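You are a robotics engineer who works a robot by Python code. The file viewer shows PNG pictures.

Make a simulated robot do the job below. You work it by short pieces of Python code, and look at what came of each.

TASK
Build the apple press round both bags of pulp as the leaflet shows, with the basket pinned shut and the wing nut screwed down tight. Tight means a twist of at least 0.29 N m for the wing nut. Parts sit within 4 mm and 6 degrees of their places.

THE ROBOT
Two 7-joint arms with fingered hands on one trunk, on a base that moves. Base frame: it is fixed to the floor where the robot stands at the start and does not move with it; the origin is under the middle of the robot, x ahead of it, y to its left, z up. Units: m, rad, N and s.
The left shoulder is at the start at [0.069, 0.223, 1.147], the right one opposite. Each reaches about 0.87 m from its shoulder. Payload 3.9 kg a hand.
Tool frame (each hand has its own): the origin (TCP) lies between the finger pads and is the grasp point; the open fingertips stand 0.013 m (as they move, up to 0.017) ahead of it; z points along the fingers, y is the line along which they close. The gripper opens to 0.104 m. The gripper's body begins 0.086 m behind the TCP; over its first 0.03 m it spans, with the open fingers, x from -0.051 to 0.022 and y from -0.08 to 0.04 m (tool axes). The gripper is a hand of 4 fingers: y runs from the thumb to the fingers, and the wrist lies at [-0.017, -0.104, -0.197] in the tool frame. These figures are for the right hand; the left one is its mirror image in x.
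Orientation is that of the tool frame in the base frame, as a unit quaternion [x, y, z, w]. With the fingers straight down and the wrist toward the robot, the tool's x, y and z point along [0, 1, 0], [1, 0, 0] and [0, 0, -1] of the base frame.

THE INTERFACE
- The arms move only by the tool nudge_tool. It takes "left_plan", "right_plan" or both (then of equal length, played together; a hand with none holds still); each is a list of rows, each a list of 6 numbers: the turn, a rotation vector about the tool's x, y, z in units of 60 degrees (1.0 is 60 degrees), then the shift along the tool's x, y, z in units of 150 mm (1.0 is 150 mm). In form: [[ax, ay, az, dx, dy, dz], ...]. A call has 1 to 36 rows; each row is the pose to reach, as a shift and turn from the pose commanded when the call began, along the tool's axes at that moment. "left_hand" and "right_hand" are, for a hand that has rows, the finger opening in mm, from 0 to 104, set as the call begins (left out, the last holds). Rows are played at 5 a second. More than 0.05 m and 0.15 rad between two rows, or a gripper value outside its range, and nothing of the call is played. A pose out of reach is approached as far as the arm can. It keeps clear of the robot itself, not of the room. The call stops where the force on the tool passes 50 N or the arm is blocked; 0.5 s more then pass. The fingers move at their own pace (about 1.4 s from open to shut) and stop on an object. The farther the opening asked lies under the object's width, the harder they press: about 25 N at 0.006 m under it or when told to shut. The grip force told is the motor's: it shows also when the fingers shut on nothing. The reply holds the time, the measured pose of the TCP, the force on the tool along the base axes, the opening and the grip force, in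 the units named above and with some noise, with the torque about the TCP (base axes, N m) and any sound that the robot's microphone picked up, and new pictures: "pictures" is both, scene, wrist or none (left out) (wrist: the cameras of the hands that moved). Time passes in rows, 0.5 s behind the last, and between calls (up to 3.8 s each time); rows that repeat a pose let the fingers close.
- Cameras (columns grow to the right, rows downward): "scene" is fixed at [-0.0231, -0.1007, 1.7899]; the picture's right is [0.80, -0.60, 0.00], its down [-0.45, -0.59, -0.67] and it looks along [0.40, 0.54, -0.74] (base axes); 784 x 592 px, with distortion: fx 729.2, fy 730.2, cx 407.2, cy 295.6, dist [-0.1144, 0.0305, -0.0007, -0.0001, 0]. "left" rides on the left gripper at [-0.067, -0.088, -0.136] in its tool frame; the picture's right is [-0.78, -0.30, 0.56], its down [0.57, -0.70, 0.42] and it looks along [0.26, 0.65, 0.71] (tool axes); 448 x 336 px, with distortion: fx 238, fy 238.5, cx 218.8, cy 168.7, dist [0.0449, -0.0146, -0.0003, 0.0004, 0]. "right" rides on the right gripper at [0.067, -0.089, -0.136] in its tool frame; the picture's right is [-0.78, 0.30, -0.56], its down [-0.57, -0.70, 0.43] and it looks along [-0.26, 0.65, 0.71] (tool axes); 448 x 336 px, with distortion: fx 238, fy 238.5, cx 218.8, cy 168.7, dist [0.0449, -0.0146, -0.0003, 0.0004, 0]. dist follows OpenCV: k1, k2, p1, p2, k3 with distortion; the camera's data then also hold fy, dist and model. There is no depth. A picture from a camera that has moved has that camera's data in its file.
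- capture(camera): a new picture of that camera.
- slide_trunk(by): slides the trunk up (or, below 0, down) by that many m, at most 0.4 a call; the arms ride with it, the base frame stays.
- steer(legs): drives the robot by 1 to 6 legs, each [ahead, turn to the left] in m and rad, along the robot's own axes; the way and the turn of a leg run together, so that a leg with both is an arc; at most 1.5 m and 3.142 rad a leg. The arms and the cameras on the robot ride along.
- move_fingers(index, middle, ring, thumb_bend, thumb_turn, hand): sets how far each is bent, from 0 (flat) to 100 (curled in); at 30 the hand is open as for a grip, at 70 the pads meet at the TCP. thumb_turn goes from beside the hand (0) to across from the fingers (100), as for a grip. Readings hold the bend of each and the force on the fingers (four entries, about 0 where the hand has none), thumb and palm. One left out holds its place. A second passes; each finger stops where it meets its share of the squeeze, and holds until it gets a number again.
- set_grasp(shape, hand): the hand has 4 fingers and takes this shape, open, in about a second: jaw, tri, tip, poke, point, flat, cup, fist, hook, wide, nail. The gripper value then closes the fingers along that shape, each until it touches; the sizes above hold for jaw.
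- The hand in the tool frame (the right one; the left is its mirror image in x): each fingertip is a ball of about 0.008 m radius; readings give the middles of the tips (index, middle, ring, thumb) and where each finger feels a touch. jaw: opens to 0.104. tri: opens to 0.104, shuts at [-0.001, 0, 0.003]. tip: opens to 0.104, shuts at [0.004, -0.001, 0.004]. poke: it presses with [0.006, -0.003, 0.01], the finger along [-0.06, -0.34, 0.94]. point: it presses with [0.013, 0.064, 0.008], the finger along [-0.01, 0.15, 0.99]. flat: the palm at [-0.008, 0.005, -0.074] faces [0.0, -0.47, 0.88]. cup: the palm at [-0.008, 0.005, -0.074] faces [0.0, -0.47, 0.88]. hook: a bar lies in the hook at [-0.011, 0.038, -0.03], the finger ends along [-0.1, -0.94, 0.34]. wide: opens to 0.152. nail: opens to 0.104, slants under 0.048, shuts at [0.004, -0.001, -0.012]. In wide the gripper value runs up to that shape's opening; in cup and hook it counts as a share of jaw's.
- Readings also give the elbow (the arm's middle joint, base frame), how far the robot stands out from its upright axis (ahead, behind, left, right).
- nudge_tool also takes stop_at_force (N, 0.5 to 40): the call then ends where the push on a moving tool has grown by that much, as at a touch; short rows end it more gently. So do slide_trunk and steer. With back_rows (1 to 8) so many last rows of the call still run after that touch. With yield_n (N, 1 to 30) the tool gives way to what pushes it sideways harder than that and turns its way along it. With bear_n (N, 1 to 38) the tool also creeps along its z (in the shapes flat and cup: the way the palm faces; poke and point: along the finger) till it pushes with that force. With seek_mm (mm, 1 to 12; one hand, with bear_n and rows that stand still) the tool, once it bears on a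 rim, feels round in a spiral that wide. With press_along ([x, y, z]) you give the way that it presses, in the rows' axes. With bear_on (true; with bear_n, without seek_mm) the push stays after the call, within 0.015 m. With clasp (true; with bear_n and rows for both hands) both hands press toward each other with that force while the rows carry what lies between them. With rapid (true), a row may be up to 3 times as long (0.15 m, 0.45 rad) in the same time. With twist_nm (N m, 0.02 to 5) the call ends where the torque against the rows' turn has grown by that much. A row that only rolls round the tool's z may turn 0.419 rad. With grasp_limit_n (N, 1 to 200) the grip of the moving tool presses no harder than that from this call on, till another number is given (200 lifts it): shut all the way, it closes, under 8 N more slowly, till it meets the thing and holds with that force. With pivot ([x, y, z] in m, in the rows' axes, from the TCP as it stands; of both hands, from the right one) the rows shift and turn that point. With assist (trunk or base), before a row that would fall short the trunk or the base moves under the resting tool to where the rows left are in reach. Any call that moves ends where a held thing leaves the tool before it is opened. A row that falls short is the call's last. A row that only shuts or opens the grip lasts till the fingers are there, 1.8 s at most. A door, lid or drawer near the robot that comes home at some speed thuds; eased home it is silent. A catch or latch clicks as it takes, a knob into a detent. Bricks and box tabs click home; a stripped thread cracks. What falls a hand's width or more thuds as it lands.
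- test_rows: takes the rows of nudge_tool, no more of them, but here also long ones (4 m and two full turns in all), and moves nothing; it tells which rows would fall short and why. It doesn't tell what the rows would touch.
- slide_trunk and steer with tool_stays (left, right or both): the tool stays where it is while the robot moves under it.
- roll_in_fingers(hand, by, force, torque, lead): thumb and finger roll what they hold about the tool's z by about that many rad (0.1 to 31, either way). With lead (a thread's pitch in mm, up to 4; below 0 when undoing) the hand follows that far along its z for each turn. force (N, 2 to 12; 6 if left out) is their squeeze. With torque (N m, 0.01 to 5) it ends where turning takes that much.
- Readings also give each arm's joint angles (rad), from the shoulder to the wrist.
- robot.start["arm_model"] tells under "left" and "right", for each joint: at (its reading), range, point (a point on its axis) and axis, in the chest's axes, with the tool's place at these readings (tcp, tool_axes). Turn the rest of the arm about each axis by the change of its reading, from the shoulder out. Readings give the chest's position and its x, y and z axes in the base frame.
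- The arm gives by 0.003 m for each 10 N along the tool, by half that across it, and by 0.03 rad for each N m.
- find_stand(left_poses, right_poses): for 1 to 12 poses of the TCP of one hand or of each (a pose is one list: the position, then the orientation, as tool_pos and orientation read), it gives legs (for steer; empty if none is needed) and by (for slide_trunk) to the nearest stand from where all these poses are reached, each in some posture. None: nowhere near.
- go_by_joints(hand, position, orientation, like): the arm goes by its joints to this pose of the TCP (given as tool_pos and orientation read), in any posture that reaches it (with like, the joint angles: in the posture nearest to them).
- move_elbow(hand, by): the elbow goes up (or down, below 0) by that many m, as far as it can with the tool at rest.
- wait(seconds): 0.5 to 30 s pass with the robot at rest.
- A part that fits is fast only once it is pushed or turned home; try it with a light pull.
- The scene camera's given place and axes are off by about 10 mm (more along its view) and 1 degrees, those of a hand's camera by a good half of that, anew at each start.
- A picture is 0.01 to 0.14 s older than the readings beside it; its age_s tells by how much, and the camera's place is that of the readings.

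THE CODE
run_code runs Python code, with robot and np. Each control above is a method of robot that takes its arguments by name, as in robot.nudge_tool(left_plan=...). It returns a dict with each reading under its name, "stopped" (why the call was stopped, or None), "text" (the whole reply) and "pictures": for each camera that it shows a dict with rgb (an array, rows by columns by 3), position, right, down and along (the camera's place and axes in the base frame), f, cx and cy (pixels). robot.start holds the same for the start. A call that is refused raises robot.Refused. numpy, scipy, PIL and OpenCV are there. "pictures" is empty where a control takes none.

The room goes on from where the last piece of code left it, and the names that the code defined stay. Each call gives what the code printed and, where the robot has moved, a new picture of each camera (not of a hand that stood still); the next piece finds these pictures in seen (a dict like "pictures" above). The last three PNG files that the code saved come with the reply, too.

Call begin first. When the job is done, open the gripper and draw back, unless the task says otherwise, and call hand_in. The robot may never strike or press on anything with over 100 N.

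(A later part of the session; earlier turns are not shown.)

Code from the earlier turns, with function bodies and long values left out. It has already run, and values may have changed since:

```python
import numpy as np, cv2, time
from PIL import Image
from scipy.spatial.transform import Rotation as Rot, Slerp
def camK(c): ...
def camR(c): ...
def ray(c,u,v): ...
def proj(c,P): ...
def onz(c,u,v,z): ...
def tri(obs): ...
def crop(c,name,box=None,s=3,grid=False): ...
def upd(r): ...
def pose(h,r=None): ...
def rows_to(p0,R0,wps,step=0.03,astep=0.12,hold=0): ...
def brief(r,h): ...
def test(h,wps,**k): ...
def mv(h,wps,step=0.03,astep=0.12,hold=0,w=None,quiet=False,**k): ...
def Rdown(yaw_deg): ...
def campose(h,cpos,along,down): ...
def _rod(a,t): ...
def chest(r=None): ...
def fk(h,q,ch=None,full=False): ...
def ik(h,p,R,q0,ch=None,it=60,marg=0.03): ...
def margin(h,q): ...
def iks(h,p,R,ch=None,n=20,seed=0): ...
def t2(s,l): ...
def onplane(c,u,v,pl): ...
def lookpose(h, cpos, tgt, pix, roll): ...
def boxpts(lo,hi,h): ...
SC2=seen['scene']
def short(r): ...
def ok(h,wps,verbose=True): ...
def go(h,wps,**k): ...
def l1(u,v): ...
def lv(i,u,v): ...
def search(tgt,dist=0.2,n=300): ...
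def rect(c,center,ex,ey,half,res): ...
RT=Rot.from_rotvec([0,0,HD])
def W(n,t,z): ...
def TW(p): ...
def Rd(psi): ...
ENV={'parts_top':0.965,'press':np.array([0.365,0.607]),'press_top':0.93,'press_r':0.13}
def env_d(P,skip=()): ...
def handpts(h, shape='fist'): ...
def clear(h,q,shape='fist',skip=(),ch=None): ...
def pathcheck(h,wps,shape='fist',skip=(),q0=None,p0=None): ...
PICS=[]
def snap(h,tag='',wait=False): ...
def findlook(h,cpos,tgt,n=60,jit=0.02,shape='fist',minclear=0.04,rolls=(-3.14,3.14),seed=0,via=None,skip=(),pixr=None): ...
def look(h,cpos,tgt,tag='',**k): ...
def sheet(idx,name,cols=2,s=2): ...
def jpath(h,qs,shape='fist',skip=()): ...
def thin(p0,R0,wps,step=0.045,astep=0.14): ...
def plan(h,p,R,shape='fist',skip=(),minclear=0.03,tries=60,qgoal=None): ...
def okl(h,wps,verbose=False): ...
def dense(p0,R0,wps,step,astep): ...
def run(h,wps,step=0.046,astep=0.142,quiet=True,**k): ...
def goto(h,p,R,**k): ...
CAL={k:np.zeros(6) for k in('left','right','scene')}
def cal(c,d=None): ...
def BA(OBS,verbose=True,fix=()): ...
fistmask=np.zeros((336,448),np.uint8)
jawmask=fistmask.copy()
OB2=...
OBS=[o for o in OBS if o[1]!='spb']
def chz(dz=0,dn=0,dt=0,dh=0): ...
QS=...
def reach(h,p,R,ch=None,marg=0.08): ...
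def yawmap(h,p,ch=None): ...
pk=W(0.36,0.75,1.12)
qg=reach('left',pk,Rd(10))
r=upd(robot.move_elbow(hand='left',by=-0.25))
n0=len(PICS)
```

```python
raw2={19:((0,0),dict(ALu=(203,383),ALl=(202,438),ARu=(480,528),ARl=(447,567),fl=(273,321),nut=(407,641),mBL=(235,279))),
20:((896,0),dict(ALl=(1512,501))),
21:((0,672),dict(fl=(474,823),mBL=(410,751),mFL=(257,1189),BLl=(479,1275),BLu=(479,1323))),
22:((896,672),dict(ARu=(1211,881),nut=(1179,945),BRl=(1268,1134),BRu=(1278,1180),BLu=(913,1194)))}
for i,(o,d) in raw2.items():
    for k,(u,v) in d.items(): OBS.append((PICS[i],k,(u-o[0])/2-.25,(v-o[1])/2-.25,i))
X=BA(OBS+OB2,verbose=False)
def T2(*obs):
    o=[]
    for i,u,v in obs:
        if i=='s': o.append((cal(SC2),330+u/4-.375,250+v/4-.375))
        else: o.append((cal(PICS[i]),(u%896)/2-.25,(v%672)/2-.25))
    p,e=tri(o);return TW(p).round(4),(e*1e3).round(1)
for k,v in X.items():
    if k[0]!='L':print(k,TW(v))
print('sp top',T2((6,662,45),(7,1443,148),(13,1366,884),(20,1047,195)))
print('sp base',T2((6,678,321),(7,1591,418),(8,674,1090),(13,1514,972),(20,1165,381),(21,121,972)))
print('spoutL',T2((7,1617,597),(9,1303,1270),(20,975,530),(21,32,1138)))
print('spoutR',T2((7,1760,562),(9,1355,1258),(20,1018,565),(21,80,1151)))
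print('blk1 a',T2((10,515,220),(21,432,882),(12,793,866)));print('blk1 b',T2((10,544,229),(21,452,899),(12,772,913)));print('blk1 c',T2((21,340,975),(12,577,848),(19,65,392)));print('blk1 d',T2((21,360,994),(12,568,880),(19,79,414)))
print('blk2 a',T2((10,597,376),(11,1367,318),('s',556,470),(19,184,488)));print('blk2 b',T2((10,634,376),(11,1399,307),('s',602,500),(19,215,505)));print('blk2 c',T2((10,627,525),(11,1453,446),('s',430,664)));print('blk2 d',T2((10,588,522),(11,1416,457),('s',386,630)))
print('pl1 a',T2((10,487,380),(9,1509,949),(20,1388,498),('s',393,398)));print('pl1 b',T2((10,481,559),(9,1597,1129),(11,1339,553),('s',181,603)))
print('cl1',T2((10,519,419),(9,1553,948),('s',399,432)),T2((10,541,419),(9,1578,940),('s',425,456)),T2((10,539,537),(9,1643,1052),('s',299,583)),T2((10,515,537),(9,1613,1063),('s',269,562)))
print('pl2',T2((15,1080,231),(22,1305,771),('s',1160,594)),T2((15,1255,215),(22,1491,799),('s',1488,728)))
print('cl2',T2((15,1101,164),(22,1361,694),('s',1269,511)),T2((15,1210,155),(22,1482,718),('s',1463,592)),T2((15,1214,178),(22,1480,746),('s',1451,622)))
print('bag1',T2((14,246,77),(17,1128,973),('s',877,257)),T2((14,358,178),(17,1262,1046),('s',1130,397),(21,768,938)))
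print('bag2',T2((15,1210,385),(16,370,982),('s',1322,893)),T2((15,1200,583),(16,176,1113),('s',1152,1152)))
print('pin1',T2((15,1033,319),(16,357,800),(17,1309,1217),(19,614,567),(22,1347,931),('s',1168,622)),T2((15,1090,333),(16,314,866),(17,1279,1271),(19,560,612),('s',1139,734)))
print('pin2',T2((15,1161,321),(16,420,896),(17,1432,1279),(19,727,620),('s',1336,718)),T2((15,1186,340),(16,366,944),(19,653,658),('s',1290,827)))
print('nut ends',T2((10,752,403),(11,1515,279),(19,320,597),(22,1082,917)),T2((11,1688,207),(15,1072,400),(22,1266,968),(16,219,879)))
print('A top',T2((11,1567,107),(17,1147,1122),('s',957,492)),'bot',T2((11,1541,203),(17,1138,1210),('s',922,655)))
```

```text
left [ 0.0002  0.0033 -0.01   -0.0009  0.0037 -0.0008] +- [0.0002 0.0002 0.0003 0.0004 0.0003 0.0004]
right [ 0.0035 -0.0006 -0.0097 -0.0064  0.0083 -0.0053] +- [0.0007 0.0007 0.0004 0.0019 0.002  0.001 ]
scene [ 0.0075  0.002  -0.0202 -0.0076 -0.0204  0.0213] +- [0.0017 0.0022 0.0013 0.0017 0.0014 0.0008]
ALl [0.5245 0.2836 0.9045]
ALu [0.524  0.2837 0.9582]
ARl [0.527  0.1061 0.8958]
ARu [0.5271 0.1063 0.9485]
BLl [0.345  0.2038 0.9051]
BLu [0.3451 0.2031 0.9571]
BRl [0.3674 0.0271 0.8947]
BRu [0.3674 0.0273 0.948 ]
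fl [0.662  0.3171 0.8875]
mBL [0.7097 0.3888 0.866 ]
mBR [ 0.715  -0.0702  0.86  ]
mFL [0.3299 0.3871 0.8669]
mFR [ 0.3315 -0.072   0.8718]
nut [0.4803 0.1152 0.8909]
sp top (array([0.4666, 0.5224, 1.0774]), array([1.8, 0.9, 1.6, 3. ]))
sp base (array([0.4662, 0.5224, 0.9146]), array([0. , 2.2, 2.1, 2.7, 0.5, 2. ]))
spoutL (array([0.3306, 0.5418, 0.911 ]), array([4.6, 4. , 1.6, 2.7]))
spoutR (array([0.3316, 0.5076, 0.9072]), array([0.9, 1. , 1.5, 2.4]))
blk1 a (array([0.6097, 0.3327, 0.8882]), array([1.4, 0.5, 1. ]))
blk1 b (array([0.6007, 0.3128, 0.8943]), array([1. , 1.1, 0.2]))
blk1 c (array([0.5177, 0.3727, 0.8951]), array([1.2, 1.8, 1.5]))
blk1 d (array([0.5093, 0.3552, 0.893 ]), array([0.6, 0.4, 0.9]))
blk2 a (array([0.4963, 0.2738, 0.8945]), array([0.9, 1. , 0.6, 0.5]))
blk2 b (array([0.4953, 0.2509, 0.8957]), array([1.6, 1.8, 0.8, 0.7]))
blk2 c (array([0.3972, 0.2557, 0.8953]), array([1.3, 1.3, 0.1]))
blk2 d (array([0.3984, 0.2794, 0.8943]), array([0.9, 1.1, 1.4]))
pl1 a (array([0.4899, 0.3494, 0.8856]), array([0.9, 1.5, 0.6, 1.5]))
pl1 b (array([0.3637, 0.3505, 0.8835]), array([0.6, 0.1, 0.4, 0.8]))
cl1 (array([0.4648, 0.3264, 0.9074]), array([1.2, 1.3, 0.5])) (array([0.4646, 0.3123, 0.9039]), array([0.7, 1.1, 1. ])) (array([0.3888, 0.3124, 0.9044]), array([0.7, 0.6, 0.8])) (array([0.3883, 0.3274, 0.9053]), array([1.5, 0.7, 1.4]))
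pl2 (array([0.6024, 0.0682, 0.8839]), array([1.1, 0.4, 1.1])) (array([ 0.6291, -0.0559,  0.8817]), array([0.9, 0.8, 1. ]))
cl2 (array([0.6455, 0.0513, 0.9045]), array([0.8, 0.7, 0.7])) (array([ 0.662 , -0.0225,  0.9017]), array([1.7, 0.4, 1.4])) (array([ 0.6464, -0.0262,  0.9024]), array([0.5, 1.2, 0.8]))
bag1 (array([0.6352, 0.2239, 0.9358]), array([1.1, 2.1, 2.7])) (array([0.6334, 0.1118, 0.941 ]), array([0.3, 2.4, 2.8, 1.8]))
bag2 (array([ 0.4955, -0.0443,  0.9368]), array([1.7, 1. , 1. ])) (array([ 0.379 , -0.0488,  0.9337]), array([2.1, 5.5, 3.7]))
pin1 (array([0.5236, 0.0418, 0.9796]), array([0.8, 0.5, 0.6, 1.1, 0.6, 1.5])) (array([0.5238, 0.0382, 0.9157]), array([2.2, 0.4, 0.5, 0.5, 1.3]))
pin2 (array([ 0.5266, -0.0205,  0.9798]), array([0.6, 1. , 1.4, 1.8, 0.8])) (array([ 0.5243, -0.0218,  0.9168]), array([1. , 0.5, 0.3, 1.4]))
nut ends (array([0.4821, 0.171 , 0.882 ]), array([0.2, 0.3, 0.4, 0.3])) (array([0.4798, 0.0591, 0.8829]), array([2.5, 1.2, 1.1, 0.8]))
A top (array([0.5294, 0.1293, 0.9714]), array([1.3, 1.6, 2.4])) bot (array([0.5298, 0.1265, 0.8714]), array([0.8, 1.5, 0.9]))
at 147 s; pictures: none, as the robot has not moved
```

```python
RTm=RT.as_matrix()
NOM={}
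for h in('left','right'):
    cs=[c for c in PICS if c['cam']==h][2:]
    NOM[h]=(np.mean([c['tR'].inv().apply(c['position']-c['tp']) for c in cs],0),Rot.from_matrix([c['tR'].inv().as_matrix()@camR(c) for c in cs]).mean())
def rawpose(c):
    # fused reported camera pose, table frame
    R=Rot.from_matrix(camR(c));p=np.array(c['position'],float)
    if 'tp' in c:
        p2=c['tp']+c['tR'].apply(NOM[c['cam']][0]);R2=c['tR']*NOM[c['cam']][1]
        p=0.35*p+0.65*p2;R=R*Rot.from_rotvec((R.inv()*R2).as_rotvec()*0.55)
    return RTm.T@p,RTm.T@R.as_matrix()
def rv(v):
    t=np.linalg.norm(v);return np.eye(3) if t<1e-12 else _rod(np.array(v)/t,t)
def cpose(c,d=None):
    if 'raw' not in c:c['raw']=rawpose(c)
    p,R=c['raw'];d=CAL[c['cam']]+c.get('dv',0) if d is None else d
    return p+R@d[:3],R@rv(d[3:])
def pj(c,P,pr=None):
    p,R=pr or cpose(c);Q=(np.atleast_2d(P)-p)@R;z=np.maximum(Q[:,2],1e-3);x=Q[:,0]/z;y=Q[:,1]/z;k1,k2,p1,p2,_=c['dist'];r2=np.minimum(x*x+y*y,2.5);g=1+k1*r2+k2*r2*r2
    return np.c_[c['f']*(x*g+2*p1*x*y+p2*(r2+2*x*x))+c['cx'],c['fy']*(y*g+p1*(r2+2*y*y)+2*p2*x*y)+c['cy']]
def rayT(c,u,v):
    q=cv2.undistortPointsIter(np.array([[[u,v]]],float),camK(c),np.array(c['dist'],float),None,None,(3,50,1e-9))[0,0]
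    p,R=cpose(c);d=R@np.array([q[0],q[1],1.]);return p,d/np.linalg.norm(d)
def triT(obs):
    A=np.zeros((3,3));b=np.zeros(3);rs=[]
    for c,u,v in obs:
        o,d=rayT(c,u,v);M=np.eye(3)-np.outer(d,d);A+=M;b+=M@o;rs.append((o,M))
    P=np.linalg.solve(A,b); return P,np.array([np.linalg.norm(M@(P-o)) for o,M in rs])*1e3
def onzT(c,u,v,z):
    o,d=rayT(c,u,v);return o+d*(z-o[2])/d[2]
# a solid = (vertices, kind); prisms over a ccw polygon
def prism(poly,z0,z1,use=True,top=None):
    poly=np.array(poly,float);n=len(poly);return dict(V=np.vstack([np.c_[poly,np.full(n,z0)],np.c_[poly if top is None else top,np.full(n,z1)]]),n=n,use=use)
def circ(r,cx=0,cy=0,n=32):
    a=np.arange(n)*2*np.pi/n;return np.c_[cx+r*np.cos(a),cy+r*np.sin(a)]
def rectp(x0,x1,y0,y1): return np.array([[x0,y0],[x1,y0],[x1,y1],[x0,y1]])
def line(P,closed=True): return dict(V=np.array(P,float),n=0,closed=closed,use=True)
def cline(r,z,cx=0,cy=0,n=32): return line(np.c_[circ(r,cx,cy,n),np.full(n,z)])
def rot2(P,a): c,s=np.cos(a),np.sin(a);return np.array(P)@np.array([[c,s],[-s,c]])
def m_press(S):
    o=[prism(circ(S['discR'],n=48),S['floor'],0),cline(S['rimRo'],S['rimZ'],n=48),cline(S['rimRi'],S['rimZ'],n=48),
       prism(circ(S['spR'],n=16),0,S['thrZ']),prism(circ(S['thrR'],n=16),S['thrZ'],S['spH'])]
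    w=S['spoutW'];L=S['spoutL']
    o+=[line([[-0.114,w,S['spoutZ']],[-L,w,S['spoutZ']]],False),line([[-0.114,-w,S['spoutZ']],[-L,-w,S['spoutZ']]],False)]
    return o
def m_bask(S):
    o=[]
    for i in range(9):
        a=np.radians(-80+20*i);o.append(prism(rot2(rectp(S['bRi'],S['bRo'],-S['bW'],S['bW']),a),0,S['bH']))
    for y,z in((1,S['eL']),(1,S['eL']+S['eD']),(-1,S['eR']),(-1,S['eR']+S['eD'])):
        o.append(prism(circ(S['eRo'],0,y*S['eY'],20),z-S['eT']/2,z+S['eT']/2));o.append(cline(S['eRi'],z+S['eT']/2,0,y*S['eY'],16))
    return o
def m_bag(S):
    a=np.arcsin(S['gY']/S['gR']);A=np.linspace(-a,a,25)
    return [prism(np.vstack([np.c_[S['gR']*np.cos(A),S['gR']*np.sin(A)],[[S['gX'],S['gY']],[S['gX'],-S['gY']]]]),0,S['gH'])]
def m_plate(S):
    A=np.linspace(-np.pi/2+0.01,np.pi/2-0.01,25);P=np.c_[S['pR']*np.cos(A),S['pR']*np.sin(A)];P[[0,-1],0]=S['pX']
    B=np.linspace(-1.3,1.3,7)
    return [prism(P,0,S['pH']),prism(rectp(S['cX']-S['cW']/2,S['cX']+S['cW']/2,-S['cL']/2,S['cL']/2),S['pH'],S['cH']),line(np.c_[S['pN']*np.cos(B),S['pN']*np.sin(B),np.full(7,S['pH'])],False)]
def m_block(S): return [prism(rectp(-S['kL']/2,S['kL']/2,-S['kW']/2,S['kW']/2),0,S['kH'])]
def m_flange(S): return [prism(circ(S['fR']),0,S['fH']),prism(circ(S['hR'],n=24),S['fH'],S['hH']),cline(S['hRi'],S['hH'],n=16)]
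def m_nut(S):
    o=[prism(circ(S['nR'],n=24),0,S['nH']),cline(S['nRi'],S['nH'],n=12)]
    for s in(1,-1):
        for r,y0,y1 in((S['aR'],S['nR'],S['aL']-0.012),(S['aK'],S['aL']-0.012,S['aL'])):
            d=prism(circ(r,n=12),y0,y1);V=d['V'];d['V']=np.c_[V[:,0]*s,V[:,2]*s,-V[:,1]+S['aZ']];o.append(d)
    return o
def m_pin(S): # origin: top of the head
    return [prism(circ(S['iR'],n=16),-S['iH1'],0),prism(circ(S['iR2'],n=16),-S['iH2'],-S['iH1']),prism(circ(S['iR3'],n=12),-S['iL'],-S['iH2'])]
def m_holder(S): return [prism(rectp(-S['oW']/2,S['oW']/2,-S['oL']/2,S['oL']/2),0,S['oH'])]
def m_mat(S): return [line(np.c_[rectp(-S['mW']/2,S['mW']/2,-S['mL']/2,S['mL']/2),np.zeros(4)])]
S=dict(discR=.062,floor=-.004,rimRo=.112,rimRi=.108,rimZ=.011,spR=.0055,thrR=.0065,thrZ=.065,spH=.165,spoutW=.017,spoutL=.136,spoutZ=.004,
 bRi=.065,bRo=.075,bW=.011,bH=.1,eL=.034,eR=.024,eD=.053,eY=.0888,eRo=.009,eRi=.0042,eT=.005,
 gR=.06,gX=.009,gY=.058,gH=.068,pR=.063,pX=.0005,pH=.012,cX=.031,cW=.015,cL=.076,cH=.033,pN=.008,kL=.099,kW=.023,kH=.023,
 fR=.037,fH=.006,hR=.015,hH=.017,hRi=.0075,nR=.015,nH=.02,nRi=.007,aR=.005,aK=.007,aL=.059,aZ=.011,iR=.008,iH1=.015,iH2=.03,iR2=.0065,iR3=.003,iL=.1,oW=.035,oL=.1,oH=.045,mW=.38,mL=.46)
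zm=0.871;dg=np.radians
OB=dict(press=[m_press,np.array([.466,.5224,.9146,dg(-1),0,0])],A=[m_bask,np.array([.5255,.195,zm,dg(1),0,0])],B=[m_bask,np.array([.3562,.1153,zm,dg(7.2),0,0])],
 bag1=[m_bag,np.array([.625,.168,zm,dg(-1),0,0])],bag2=[m_bag,np.array([.437,-.057,zm,dg(92),0,0])],
 pl1=[m_plate,np.array([.4268,.3505,zm,dg(-90.5),0,0])],pl2=[m_plate,np.array([.6155,.006,zm,dg(12.2),0,0])],
 k1=[m_block,np.array([.5595,.3433,zm,dg(-24.3),0,0])],k2=[m_block,np.array([.4468,.265,zm,dg(-3),0,0])],
 fl=[m_flange,np.array([.662,.3171,zm,0,0,0])],nut=[m_nut,np.array([.4805,.1152,zm,dg(-1),0,0])],
 pin1=[m_pin,np.array([.5237,.040,.981,0,0,0])],pin2=[m_pin,np.array([.5255,-.021,.981,0,0,0])],hold=[m_holder,np.array([.5243,.0085,zm,dg(1),0,0])],mat=[m_mat,np.array([.521,.158,zm,dg(0),0,0])])
def oR(x): return rv([x[4],x[5],0])@rv([0,0,x[3]])
def solids(name,x=None,S_=None):
    f,x0=OB[name];x=x0 if x is None else x;R=oR(x);out=f(S if S_ is None else S_)
    for d in out:d['V']=d['V']@R.T+x[:3]
    return out
def verts(name,x=None,S_=None): return np.vstack([d['V'] for d in solids(name,x,S_)])
def planes(d):
    V=d['V'];n=d['n'];i=np.arange(n);j=(i+1)%n
    N=np.cross(V[j]-V[i],V[i+n]-V[i]);ax=np.cross(V[1]-V[0],V[n//2+(n==4)*0]-V[0]);N=np.vstack([N,-ax,ax]);N/=np.linalg.norm(N,axis=1)[:,None]
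    return N,np.r_[(N[:n]*V[:n]).sum(1),N[n]@V[0],N[n+1]@V[n]]
def handmask(c):
    if 'mask' in c: return c['mask']
    if c['cam']=='scene': return np.zeros((592,784),np.uint8)
    fist=c['tips'][0,2]<-0.03 if 'tips' in c else True
    m=fistmask if fist else jawmask
    if c['cam']=='right': m=np.roll(m[:,::-1],(8,-8),(0,1))|m[:,::-1]
    return m
def edgepts(c,names,occ=None,sp=3.0,usemask=True):
    p,R=cpose(c);out={};SO={k:solids(k) for k in (OB if occ is None else set(occ)|set(names))}
    PL=[planes(d) for k in SO for d in SO[k] if d['n']];H,Wd=c['rgb'].shape[:2];hm=handmask(c)
    for k in names:
        E=[];off=0
        for d in SO[k]:
            n=d['n'];m=len(d['V'])
            if n==0: E+=[(off+i,off+(i+1)%m) for i in range(m if d['closed'] else m-1)]
            else:
                N,b=planes(d);fr=N@p>b
                for i in range(n):
                    j=(i+1)%n
                    if fr[i] or fr[n]:E.append((off+i,off+j))
                    if fr[i] or fr[n+1]:E.append((off+i+n,off+j+n))
                    if (fr[i]!=fr[j]) or (fr[i] and N[i]@N[j]<0.8):E.append((off+j,off+j+n))
            off+=m
        V=np.vstack([d['V'] for d in SO[k]]);E=np.array(E);Q=(V-p)@R
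        good=(Q[:,2]>0.02)&(np.hypot(Q[:,0],Q[:,1])<1.5*Q[:,2]);E=E[good[E].all(1)]
        if not len(E):continue
        uv=pj(c,V);L=np.linalg.norm(uv[E[:,0]]-uv[E[:,1]],axis=1);cnt=np.maximum(1,np.round(L/sp)).astype(int)
        ei=np.repeat(np.arange(len(E)),cnt);t=np.concatenate([(np.arange(m)+0.5)/m for m in cnt]);a,b=E[ei,0],E[ei,1];wt=np.minimum(1,(L/cnt/sp)[ei])
        P=V[a]*(1-t[:,None])+V[b]*t[:,None];u=pj(c,P);vis=(u[:,0]>3)&(u[:,0]<Wd-4)&(u[:,1]>3)&(u[:,1]<H-4)
        if usemask: vis[vis]&=hm[u[vis,1].astype(int),u[vis,0].astype(int)]==0
        a,b,t,P,u,wt=[z[vis] for z in(a,b,t,P,u,wt)]
        if not len(a):continue
        D=p-P;vis=np.ones(len(a),bool)
        for N,bb in PL:
            num=(bb-0.0004)[None]-P@N.T;den=D@N.T;den[np.abs(den)<1e-12]=1e-12;tt=num/den
            t0=np.where(den<0,tt,-1).max(1);t1=np.where(den>0,tt,2).min(1);vis&=~(np.maximum(t0,0)<np.minimum(t1,1))
        a,b,t,P,u,wt=[z[vis] for z in(a,b,t,P,u,wt)]
        if not len(a):continue
        T=pj(c,P+(V[b]-V[a])*0.01)-u;T/=np.linalg.norm(T,axis=1)[:,None]+1e-12
        out[k]=dict(a=a,b=b,t=t,u=u,nrm=np.c_[-T[:,1],T[:,0]],wt=wt)
    return out
def overlay(c,names=None,s=3,box=None,sp=2.0,occ=None,usemask=True,gam=0.8):
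    x0,y0,x1,y1=box or (0,0,c['rgb'].shape[1],c['rgb'].shape[0])
    im=cv2.resize(np.ascontiguousarray(c['rgb'][y0:y1,x0:x1]),None,fx=s,fy=s,interpolation=cv2.INTER_CUBIC);im=((im/255.)**gam*255).astype(np.uint8)
    for k,e in edgepts(c,list(OB) if names is None else names,occ,sp,usemask).items():
        for u in (e['u']-[x0,y0]+0.5)*s-0.5: cv2.circle(im,(int(u[0]*8),int(u[1]*8)),8,(0,255,0),-1,cv2.LINE_AA,3)
    return im
def save(ims,name,cols=2):
    ims=list(ims);H=max(i.shape[0] for i in ims);Wd=max(i.shape[1] for i in ims);ims=[np.pad(i,((0,H-i.shape[0]),(0,Wd-i.shape[1]),(0,0))) for i in ims]
    cols=min(cols,len(ims))
    while len(ims)%cols: ims.append(ims[0]*0)
    Image.fromarray(np.vstack([np.hstack(ims[i:i+cols]) for i in range(0,len(ims),cols)])).save(name)
t0=time.time();save([overlay(PICS[i],s=2) for i in(11,15,20,22)],'a.png');print(time.time()-t0)
save([overlay(SC2,s=3,box=(250,200,760,592))],'b.png')
```

```text
2.4324634075164795
at 147 s; pictures: a.png, b.png
```

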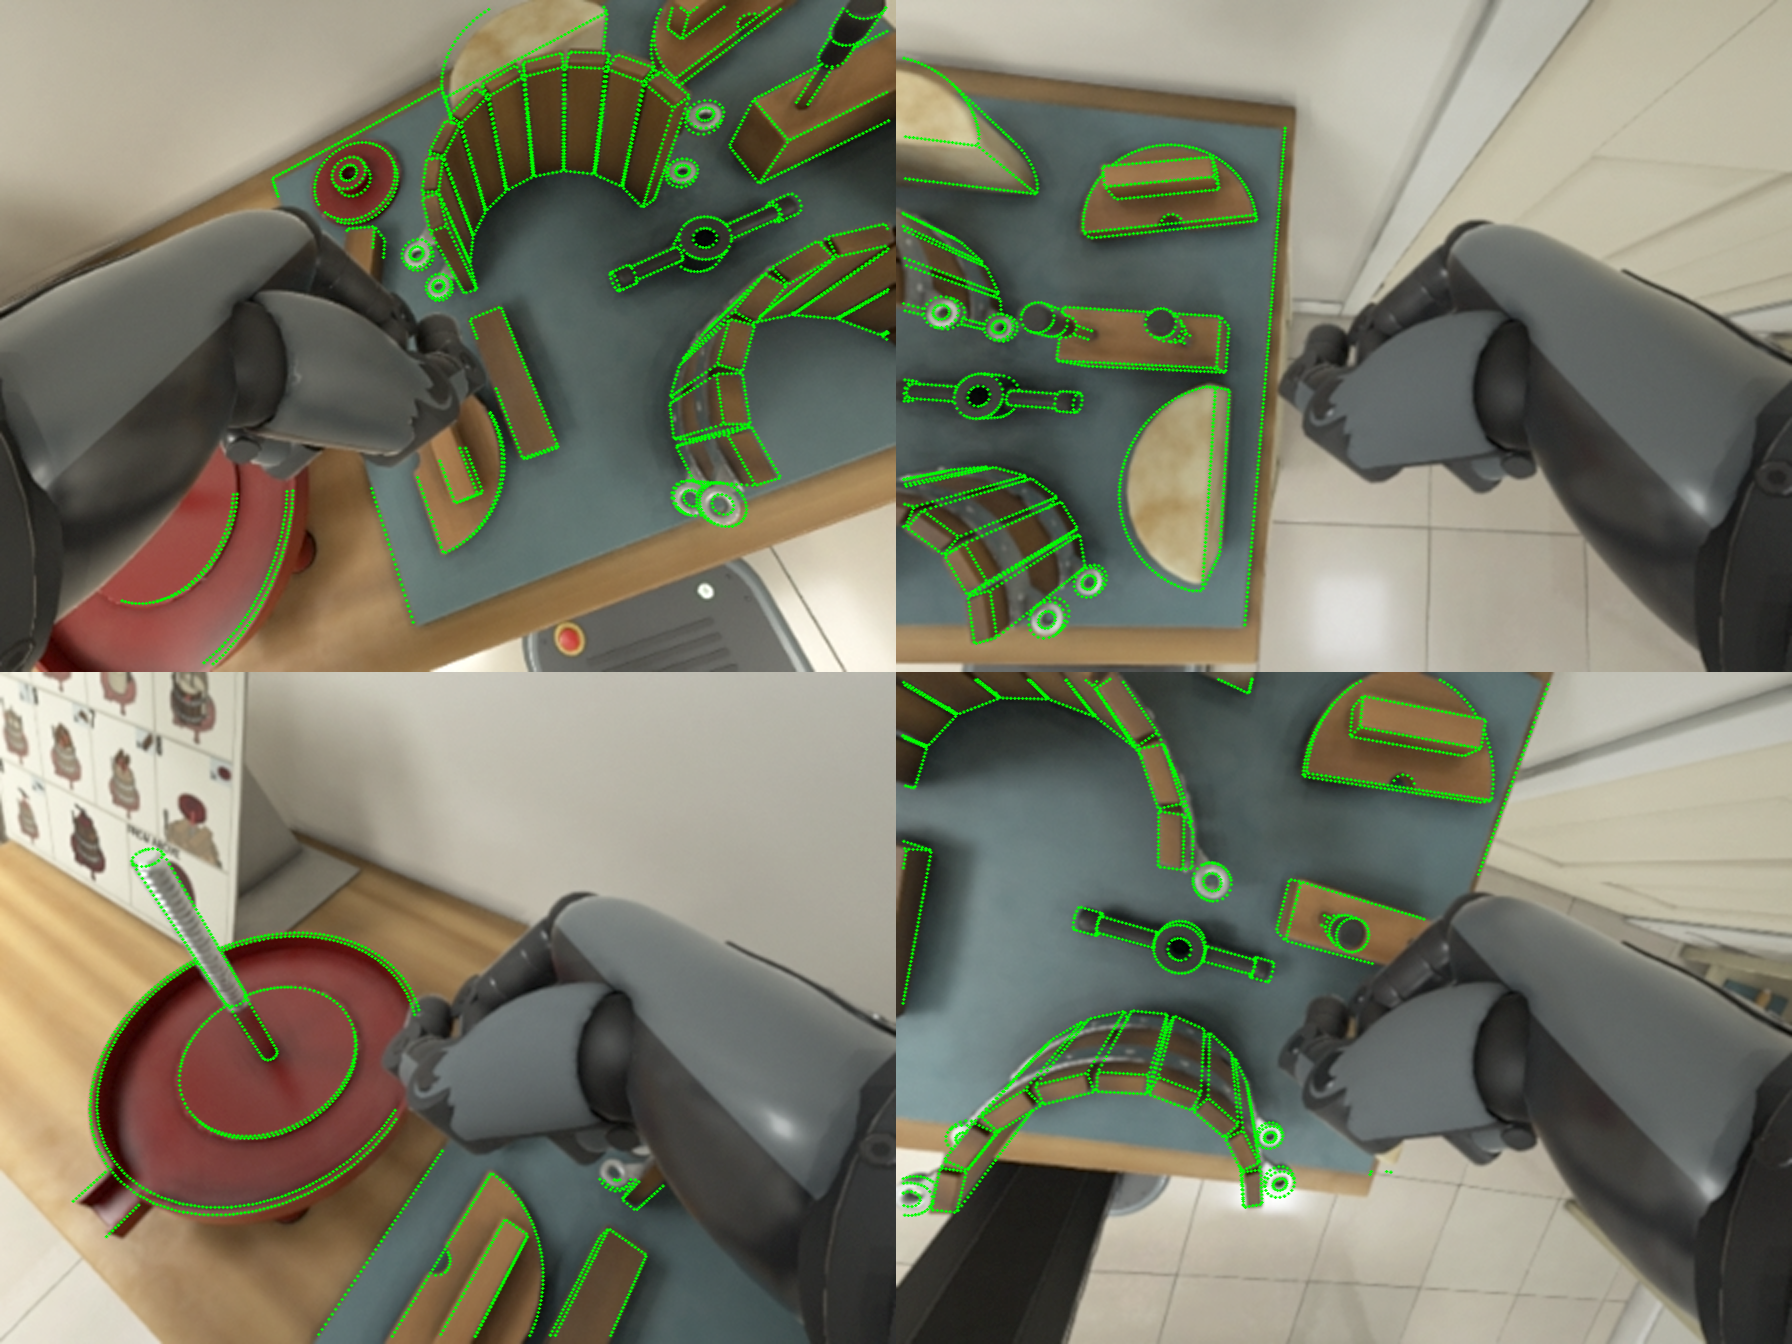

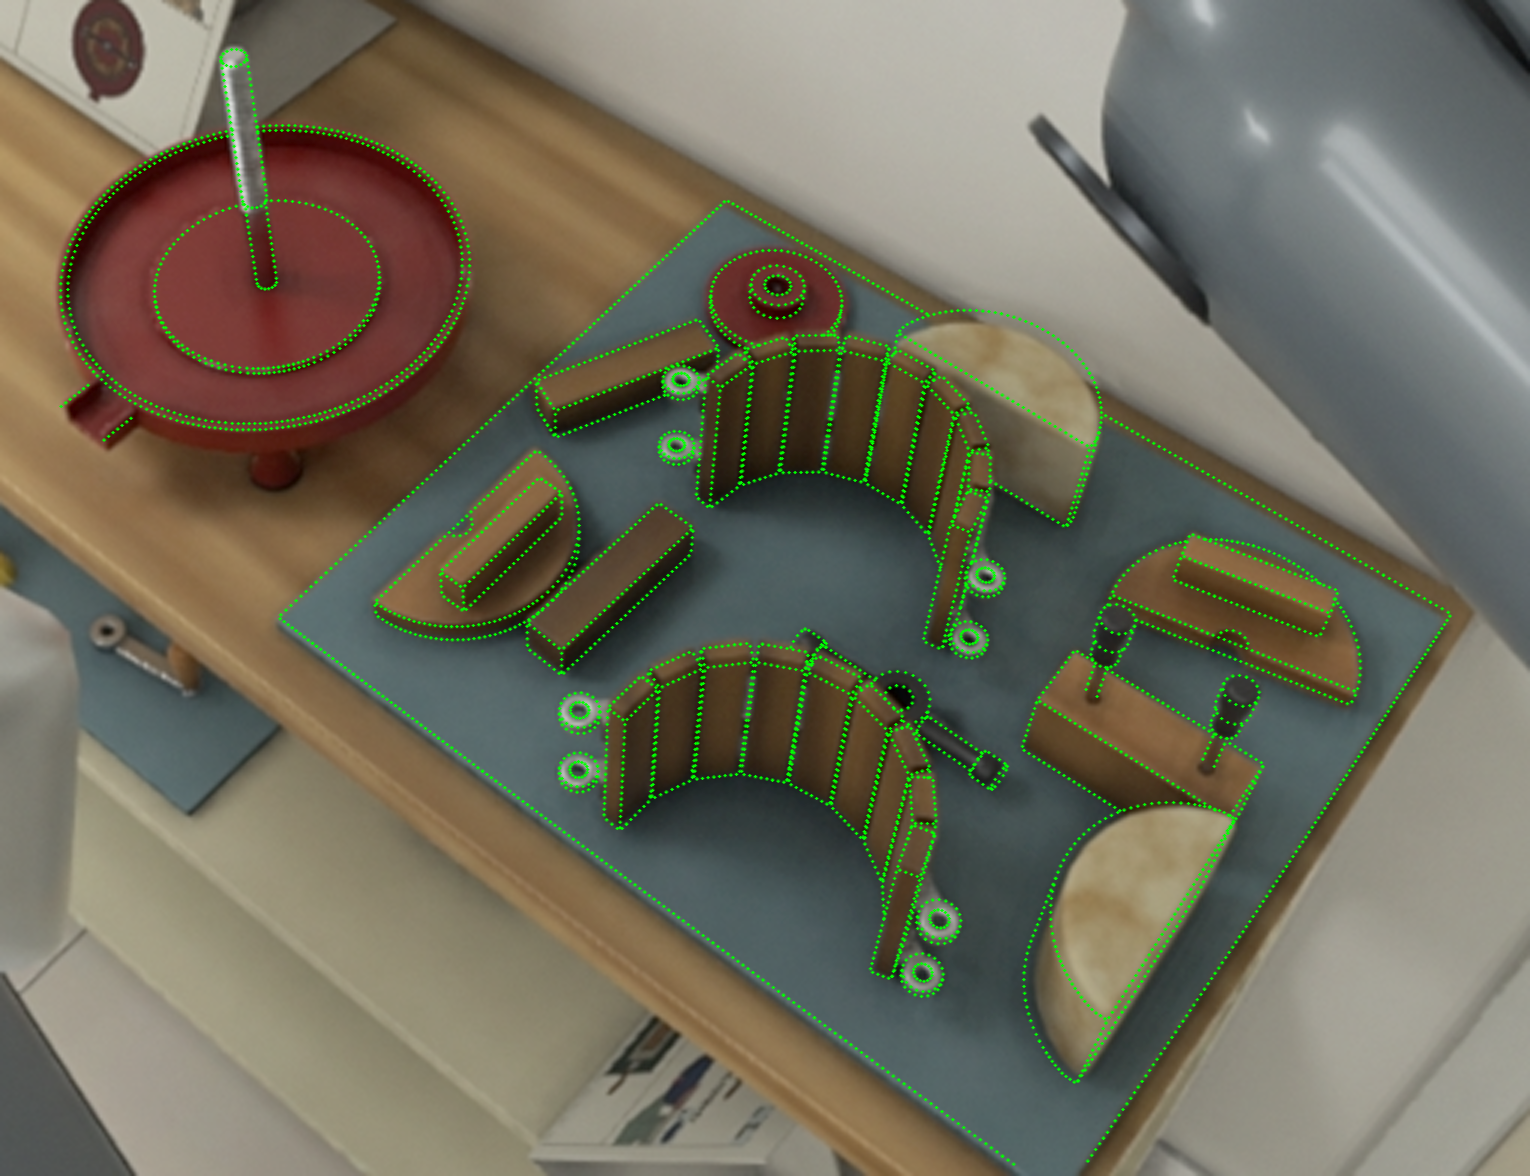

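```python
from scipy.ndimage import map_coordinates
def match(c,e,rng):
    if 'lab' not in c:
        lab=cv2.cvtColor(c['rgb'].astype(np.float32)/255,cv2.COLOR_RGB2Lab);c['lab']=cv2.GaussianBlur(lab,(0,0),0.5)*[1,1.3,1.3]
    ds=np.arange(-rng-1,rng+1.01,0.25);T=np.c_[e['nrm'][:,1],-e['nrm'][:,0]];prof=0
    for o in(-1,0,1):
        U=e['u'][:,None]+o*T[:,None]+ds[None,:,None]*e['nrm'][:,None]
        prof=prof+np.stack([map_coordinates(c['lab'][...,k],[U[...,1],U[...,0]],order=1,mode='nearest') for k in range(3)],-1)/3
    G=np.linalg.norm(prof[:,4:]-prof[:,:-4],axis=2);dd=ds[2:-2]
    lm=np.zeros_like(G,bool);lm[:,1:-1]=(G[:,1:-1]>=G[:,:-2])&(G[:,1:-1]>=G[:,2:])
    sc=np.where(lm,np.sqrt(G)*np.exp(-0.5*(dd/rng)**2),0);j=sc.argmax(1);i=np.arange(len(j));g=G[i,j]*(sc[i,j]>0)
    w=np.exp(-0.5*((dd[None]-dd[j][:,None])/0.6)**2)*np.maximum(G-0.5*g[:,None],0)+1e-9
    return (w*dd).sum(1)/w.sum(1),np.clip((g-1.5)/5,0,1)
def fit(views,names,free,skeys=(),cals=(),dv=True,rngs=(3,2,1.5,1.2),occ=None,verbose=True,sig=0.8,dvsig=(.0005,.0012),usemask=True,prior=None):
    PR=[('o',k,i) for k,ii in free.items() for i in ii]+[('s',k,0) for k in skeys]+[('c',k,i) for k in cals for i in range(6)]
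    if dv: PR+=[('v',j,i) for j,c in enumerate(views) if c['cam']!='scene' for i in range(6)]
    idx={p:i for i,p in enumerate(PR)};N=len(PR);x0={k:OB[k][1].copy() for k in free};s0=dict(S)
    for rng in rngs:
        V={k:verts(k) for k in names};dV={k:[] for k in names}
        for k in names:
            for i in free.get(k,()):
                x=OB[k][1].copy();x[i]+=1e-5;dV[k].append((idx['o',k,i],(verts(k,x)-V[k])/1e-5))
            for sk in skeys:
                d=(verts(k,None,{**S,sk:S[sk]+1e-6})-V[k])/1e-6
                if np.abs(d).max()>0:dV[k].append((idx['s',sk,0],d))
        Js=[];rs=[];ws=[];tags=[]
        for j,c in enumerate(views):
            p,R=cpose(c)
            for k,e in edgepts(c,names,occ,usemask=usemask).items():
                d,w=match(c,e,rng);t=e['t'][:,None];P=V[k][e['a']]*(1-t)+V[k][e['b']]*t
                g=np.stack([((pj(c,P+np.eye(3)[a]*1e-5,(p,R))-e['u'])*e['nrm']).sum(1)/1e-5 for a in range(3)],1)
                J=np.zeros((len(P),N),np.float32)
                for i,D in dV[k]: J[:,i]=(g*(D[e['a']]*(1-t)+D[e['b']]*t)).sum(1)
                gc=g@R;Jc=np.c_[-gc,np.cross(gc,(P-p)@R)]
                if ('c',c['cam'],0) in idx: i=idx['c',c['cam'],0];J[:,i:i+6]=Jc
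                if ('v',j,0) in idx: i=idx['v',j,0];J[:,i:i+6]=Jc
                Js.append(J);rs.append(d);ws.append(w*e['wt']);tags+=[(j,k)]*len(d)
        J=np.vstack(Js).astype(float);r_=np.concatenate(rs);w0=np.concatenate(ws)
        pw=np.zeros(N);pr=np.zeros(N)
        for i,(ty,k,a) in enumerate(PR):
            if ty=='o':pw[i]=1/((0.01 if a<3 else 0.1) if prior is None else prior[a]);pr[i]=x0[k][a]-OB[k][1][a]
            if ty=='s':pw[i]=1/0.002;pr[i]=s0[k]-S[k]
            if ty=='c':pw[i]=1/(0.01 if a<3 else 0.015);pr[i]=-CAL[k][a]
            if ty=='v':pw[i]=1/(dvsig[0] if a<3 else dvsig[1]);pr[i]=-(views[k].get('dv',np.zeros(6)))[a]
        dx=np.zeros(N)
        for it in range(5):
            e=r_-J@dx;w=w0/(1+(e/(0.4*rng))**2)/sig**2
            Hs=J.T@(J*w[:,None])+np.diag(pw**2);dx=np.linalg.solve(Hs,J.T@(w*r_)+pw**2*pr)
        for i,(ty,k,a) in enumerate(PR):
            if ty=='o':OB[k][1][a]+=dx[i]
            if ty=='s':S[k]+=dx[i]
            if ty=='c':CAL[k][a]+=dx[i]
            if ty=='v':views[k].setdefault('dv',np.zeros(6))[a]+=dx[i]
    sd=np.sqrt(np.diag(np.linalg.inv(Hs)));e=r_-J@dx
    if verbose:
        print('n',len(e),'median|e|',np.median(np.abs(e[w0>0.3])).round(2))
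        for k in free: 
            x=OB[k][1];print(' ',k,x[:3],np.degrees(x[3:]).round(1),'sd',[round(float(sd[idx['o',k,i]]*(1e3 if i<3 else 57.3)),2) for i in free[k]])
        if skeys:print({k:round(float(S[k])*1e3,1) for k in skeys})
        for k in cals:print(k,CAL[k],sd[idx['c',k,0]:idx['c',k,0]+6])
S['gR']=.057;S['gY']=.055;S['gX']=.008
VS=[PICS[i] for i in range(6,23)]+[SC2]
for c in VS: c.pop('dv',None)
t0=time.time()
free={k:(0,1,2,3) for k in OB};free['fl']=free['pin1']=free['pin2']=(0,1,2)
sk=[k for k in S if k not in('spoutL','iL','gX','pX','iH1','aZ')]
fit(VS,list(OB),free,sk,('left','right','scene'),rngs=(3,2,1.5))
print(time.time()-t0)
for c in VS[:-1]:print(c['tag'],(c['dv']*1e3).round(1))
```

```text
n 25448 median|e| 0.24
  press [0.4651 0.5249 0.9137] [0.1 0.  0. ] sd [0.27, 0.32, 0.32, 0.07]
  A [0.5257 0.1967 0.8701] [1.1 0.  0. ] sd [0.26, 0.32, 0.37, 0.04]
  B [0.3562 0.1171 0.8704] [7.3 0.  0. ] sd [0.3, 0.35, 0.37, 0.04]
  bag1 [0.6235 0.1668 0.8718] [2.9 0.  0. ] sd [0.32, 0.36, 0.45, 0.13]
  bag2 [ 0.4389 -0.0562  0.8734] [92.1  0.   0. ] sd [0.36, 0.44, 0.46, 0.13]
  pl1 [0.4267 0.3539 0.8711] [-90.2   0.    0. ] sd [0.26, 0.3, 0.41, 0.1]
  pl2 [0.6145 0.0082 0.8711] [11.2  0.   0. ] sd [0.35, 0.43, 0.43, 0.11]
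  k1 [0.559  0.3466 0.8699] [-25.4   0.    0. ] sd [0.28, 0.31, 0.43, 0.11]
  k2 [0.4476 0.2672 0.8701] [-2.8  0.   0. ] sd [0.28, 0.31, 0.43, 0.1]
  fl [0.6623 0.3193 0.8754] [0. 0. 0.] sd [0.32, 0.33, 0.43]
  nut [0.4807 0.117  0.8709] [-1.4  0.   0. ] sd [0.29, 0.36, 0.43, 0.15]
  pin1 [0.5238 0.0421 0.9813] [0. 0. 0.] sd [0.31, 0.4, 0.41]
  pin2 [ 0.5263 -0.0193  0.9822] [0. 0. 0.] sd [0.35, 0.43, 0.45]
  hold [0.5249 0.0105 0.8709] [0.1 0.  0. ] sd [0.32, 0.42, 0.49, 0.13]
  mat [0.5194 0.1605 0.8682] [0.2 0.  0. ] sd [0.3, 0.35, 0.38, 0.04]
{'discR': 63.7, 'floor': -1.2, 'rimRo': 113.5, 'rimRi': 109.9, 'rimZ': 11.8, 'spR': 6.8, 'thrR': 6.9, 'thrZ': 63.9, 'spH': 165.1, 'spoutW': 16.1, 'spoutZ': 8.7, 'bRi': 66.5, 'bRo': 75.1, 'bW': 10.2, 'bH': 103.9, 'eL': 34.9, 'eR': 25.4, 'eD': 53.2, 'eY': 89.1, 'eRo': 8.1, 'eRi': 3.6, 'eT': -0.3, 'gR': 57.3, 'gY': 56.8, 'gH': 64.2, 'pR': 63.3, 'pH': 11.8, 'cX': 31.7, 'cW': 15.7, 'cL': 75.3, 'cH': 33.6, 'pN': 8.6, 'kL': 99.5, 'kW': 24.5, 'kH': 23.7, 'fR': 40.2, 'fH': 0.5, 'hR': 16.0, 'hH': 11.6, 'hRi': 7.0, 'nR': 15.1, 'nH': 20.4, 'nRi': 7.8, 'aR': 6.3, 'aK': 7.2, 'aL': 56.7, 'iR': 7.4, 'iH2': 32.0, 'iR2': 5.7, 'iR3': 2.6, 'oW': 34.2, 'oL': 100.0, 'oH': 43.2, 'mW': 380.8, 'mL': 460.7}
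left [-0.0005  0.0036 -0.0096 -0.0017  0.0016 -0.0021] [0.0004 0.0003 0.0003 0.0006 0.0006 0.0006]
right [ 0.004  -0.0006 -0.0097 -0.0052  0.0027 -0.0024] [0.0004 0.0003 0.0004 0.0006 0.0006 0.0007]
scene [ 0.0038  0.0037 -0.0192 -0.0057 -0.0186  0.018 ] [0.0008 0.0008 0.0009 0.0007 0.0007 0.0005]
10.523644924163818
press1 [ 0.5 -0.3  0.9 -0.9  0.2  1. ]
press2 [ 0.2  0.6 -0.7  3.  -1.1 -1.1]
press3 [-0.3  0.1  0.2  0.3  0.  -0. ]
parts1 [-0.2 -0.1 -0.2 -0.4  0.2  0.7]
parts2 [-1.  -0.2 -0.7 -0.2  0.1  0.1]
parts3 [-0.5 -0.4 -0.6 -1.1  0.8 -0.5]
parts4 [ 0.5  0.   0.9  0.1 -1.7 -0.8]
press4 [ 0.2  0.4  0.3 -0.6  0.4  0.3]
r1 [ 0.4 -0.1 -0.1 -0.4 -0.3 -0.7]
r2 [ 0.3  0.1  0.4 -0.2  0.4  0.2]
r3 [ 0.2 -0.3  0.6  0.2  0.3 -0.2]
r4 [ 0.3  0.  -0.2 -0.6  0.1 -0.4]
park [ 0.5 -0.1 -0.1 -0.1  1.   0.4]
r5 [ 0.2 -0.2 -0.4  0.7  0.2 -0.1]
r6 [-0.2  0.1 -0.2  0.  -0.7 -0.1]
r7 [-1.1  0.1  0.4  0.6  0.2  0.7]
r8 [-0.1  0.3 -0.6 -0.5 -0.1  0.5]
at 147 s; pictures: none, as the robot has not moved
```

```python
S.update(eT=.005,floor=-.003,fH=.005,hH=.0165);OB['fl'][1][2]=.8705
def zoom(c,P,half=45,s=5,names=None,ov=True,**k):
    u=pj(c,P)[0];H,Wd=c['rgb'].shape[:2];x0=int(np.clip(u[0]-half,0,Wd-2*half));y0=int(np.clip(u[1]-half,0,H-2*half))
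    return overlay(c,names=(names if ov else []),s=s,box=(x0,y0,x0+2*half,y0+2*half),sp=3,**k)
ctr=lambda k:verts(k).mean(0)
save([zoom(PICS[15],ctr('bag2'),60,5),zoom(PICS[16],ctr('bag2'),60,5),zoom(PICS[14],ctr('bag1'),60,5),zoom(PICS[21],ctr('bag1'),60,5),zoom(PICS[10],ctr('bag1'),60,5),zoom(PICS[12],ctr('bag2'),60,5)],'a.png',3)
save([zoom(PICS[6],ctr('fl'),40,7,ov=False),zoom(PICS[7],[.41,.5,.914],40,7,ov=False),zoom(PICS[16],[.367,.028,.93],40,7,ov=False),zoom(PICS[19],ctr('nut'),40,7,ov=False),zoom(PICS[16],OB['pin1'][1][:3]-[0,0,.02],40,7,ov=False),zoom(PICS[6],[.465,.525,1.07],40,7,ov=False)],'b.png',3)
```

```text
at 147 s; pictures: a.png, b.png
```

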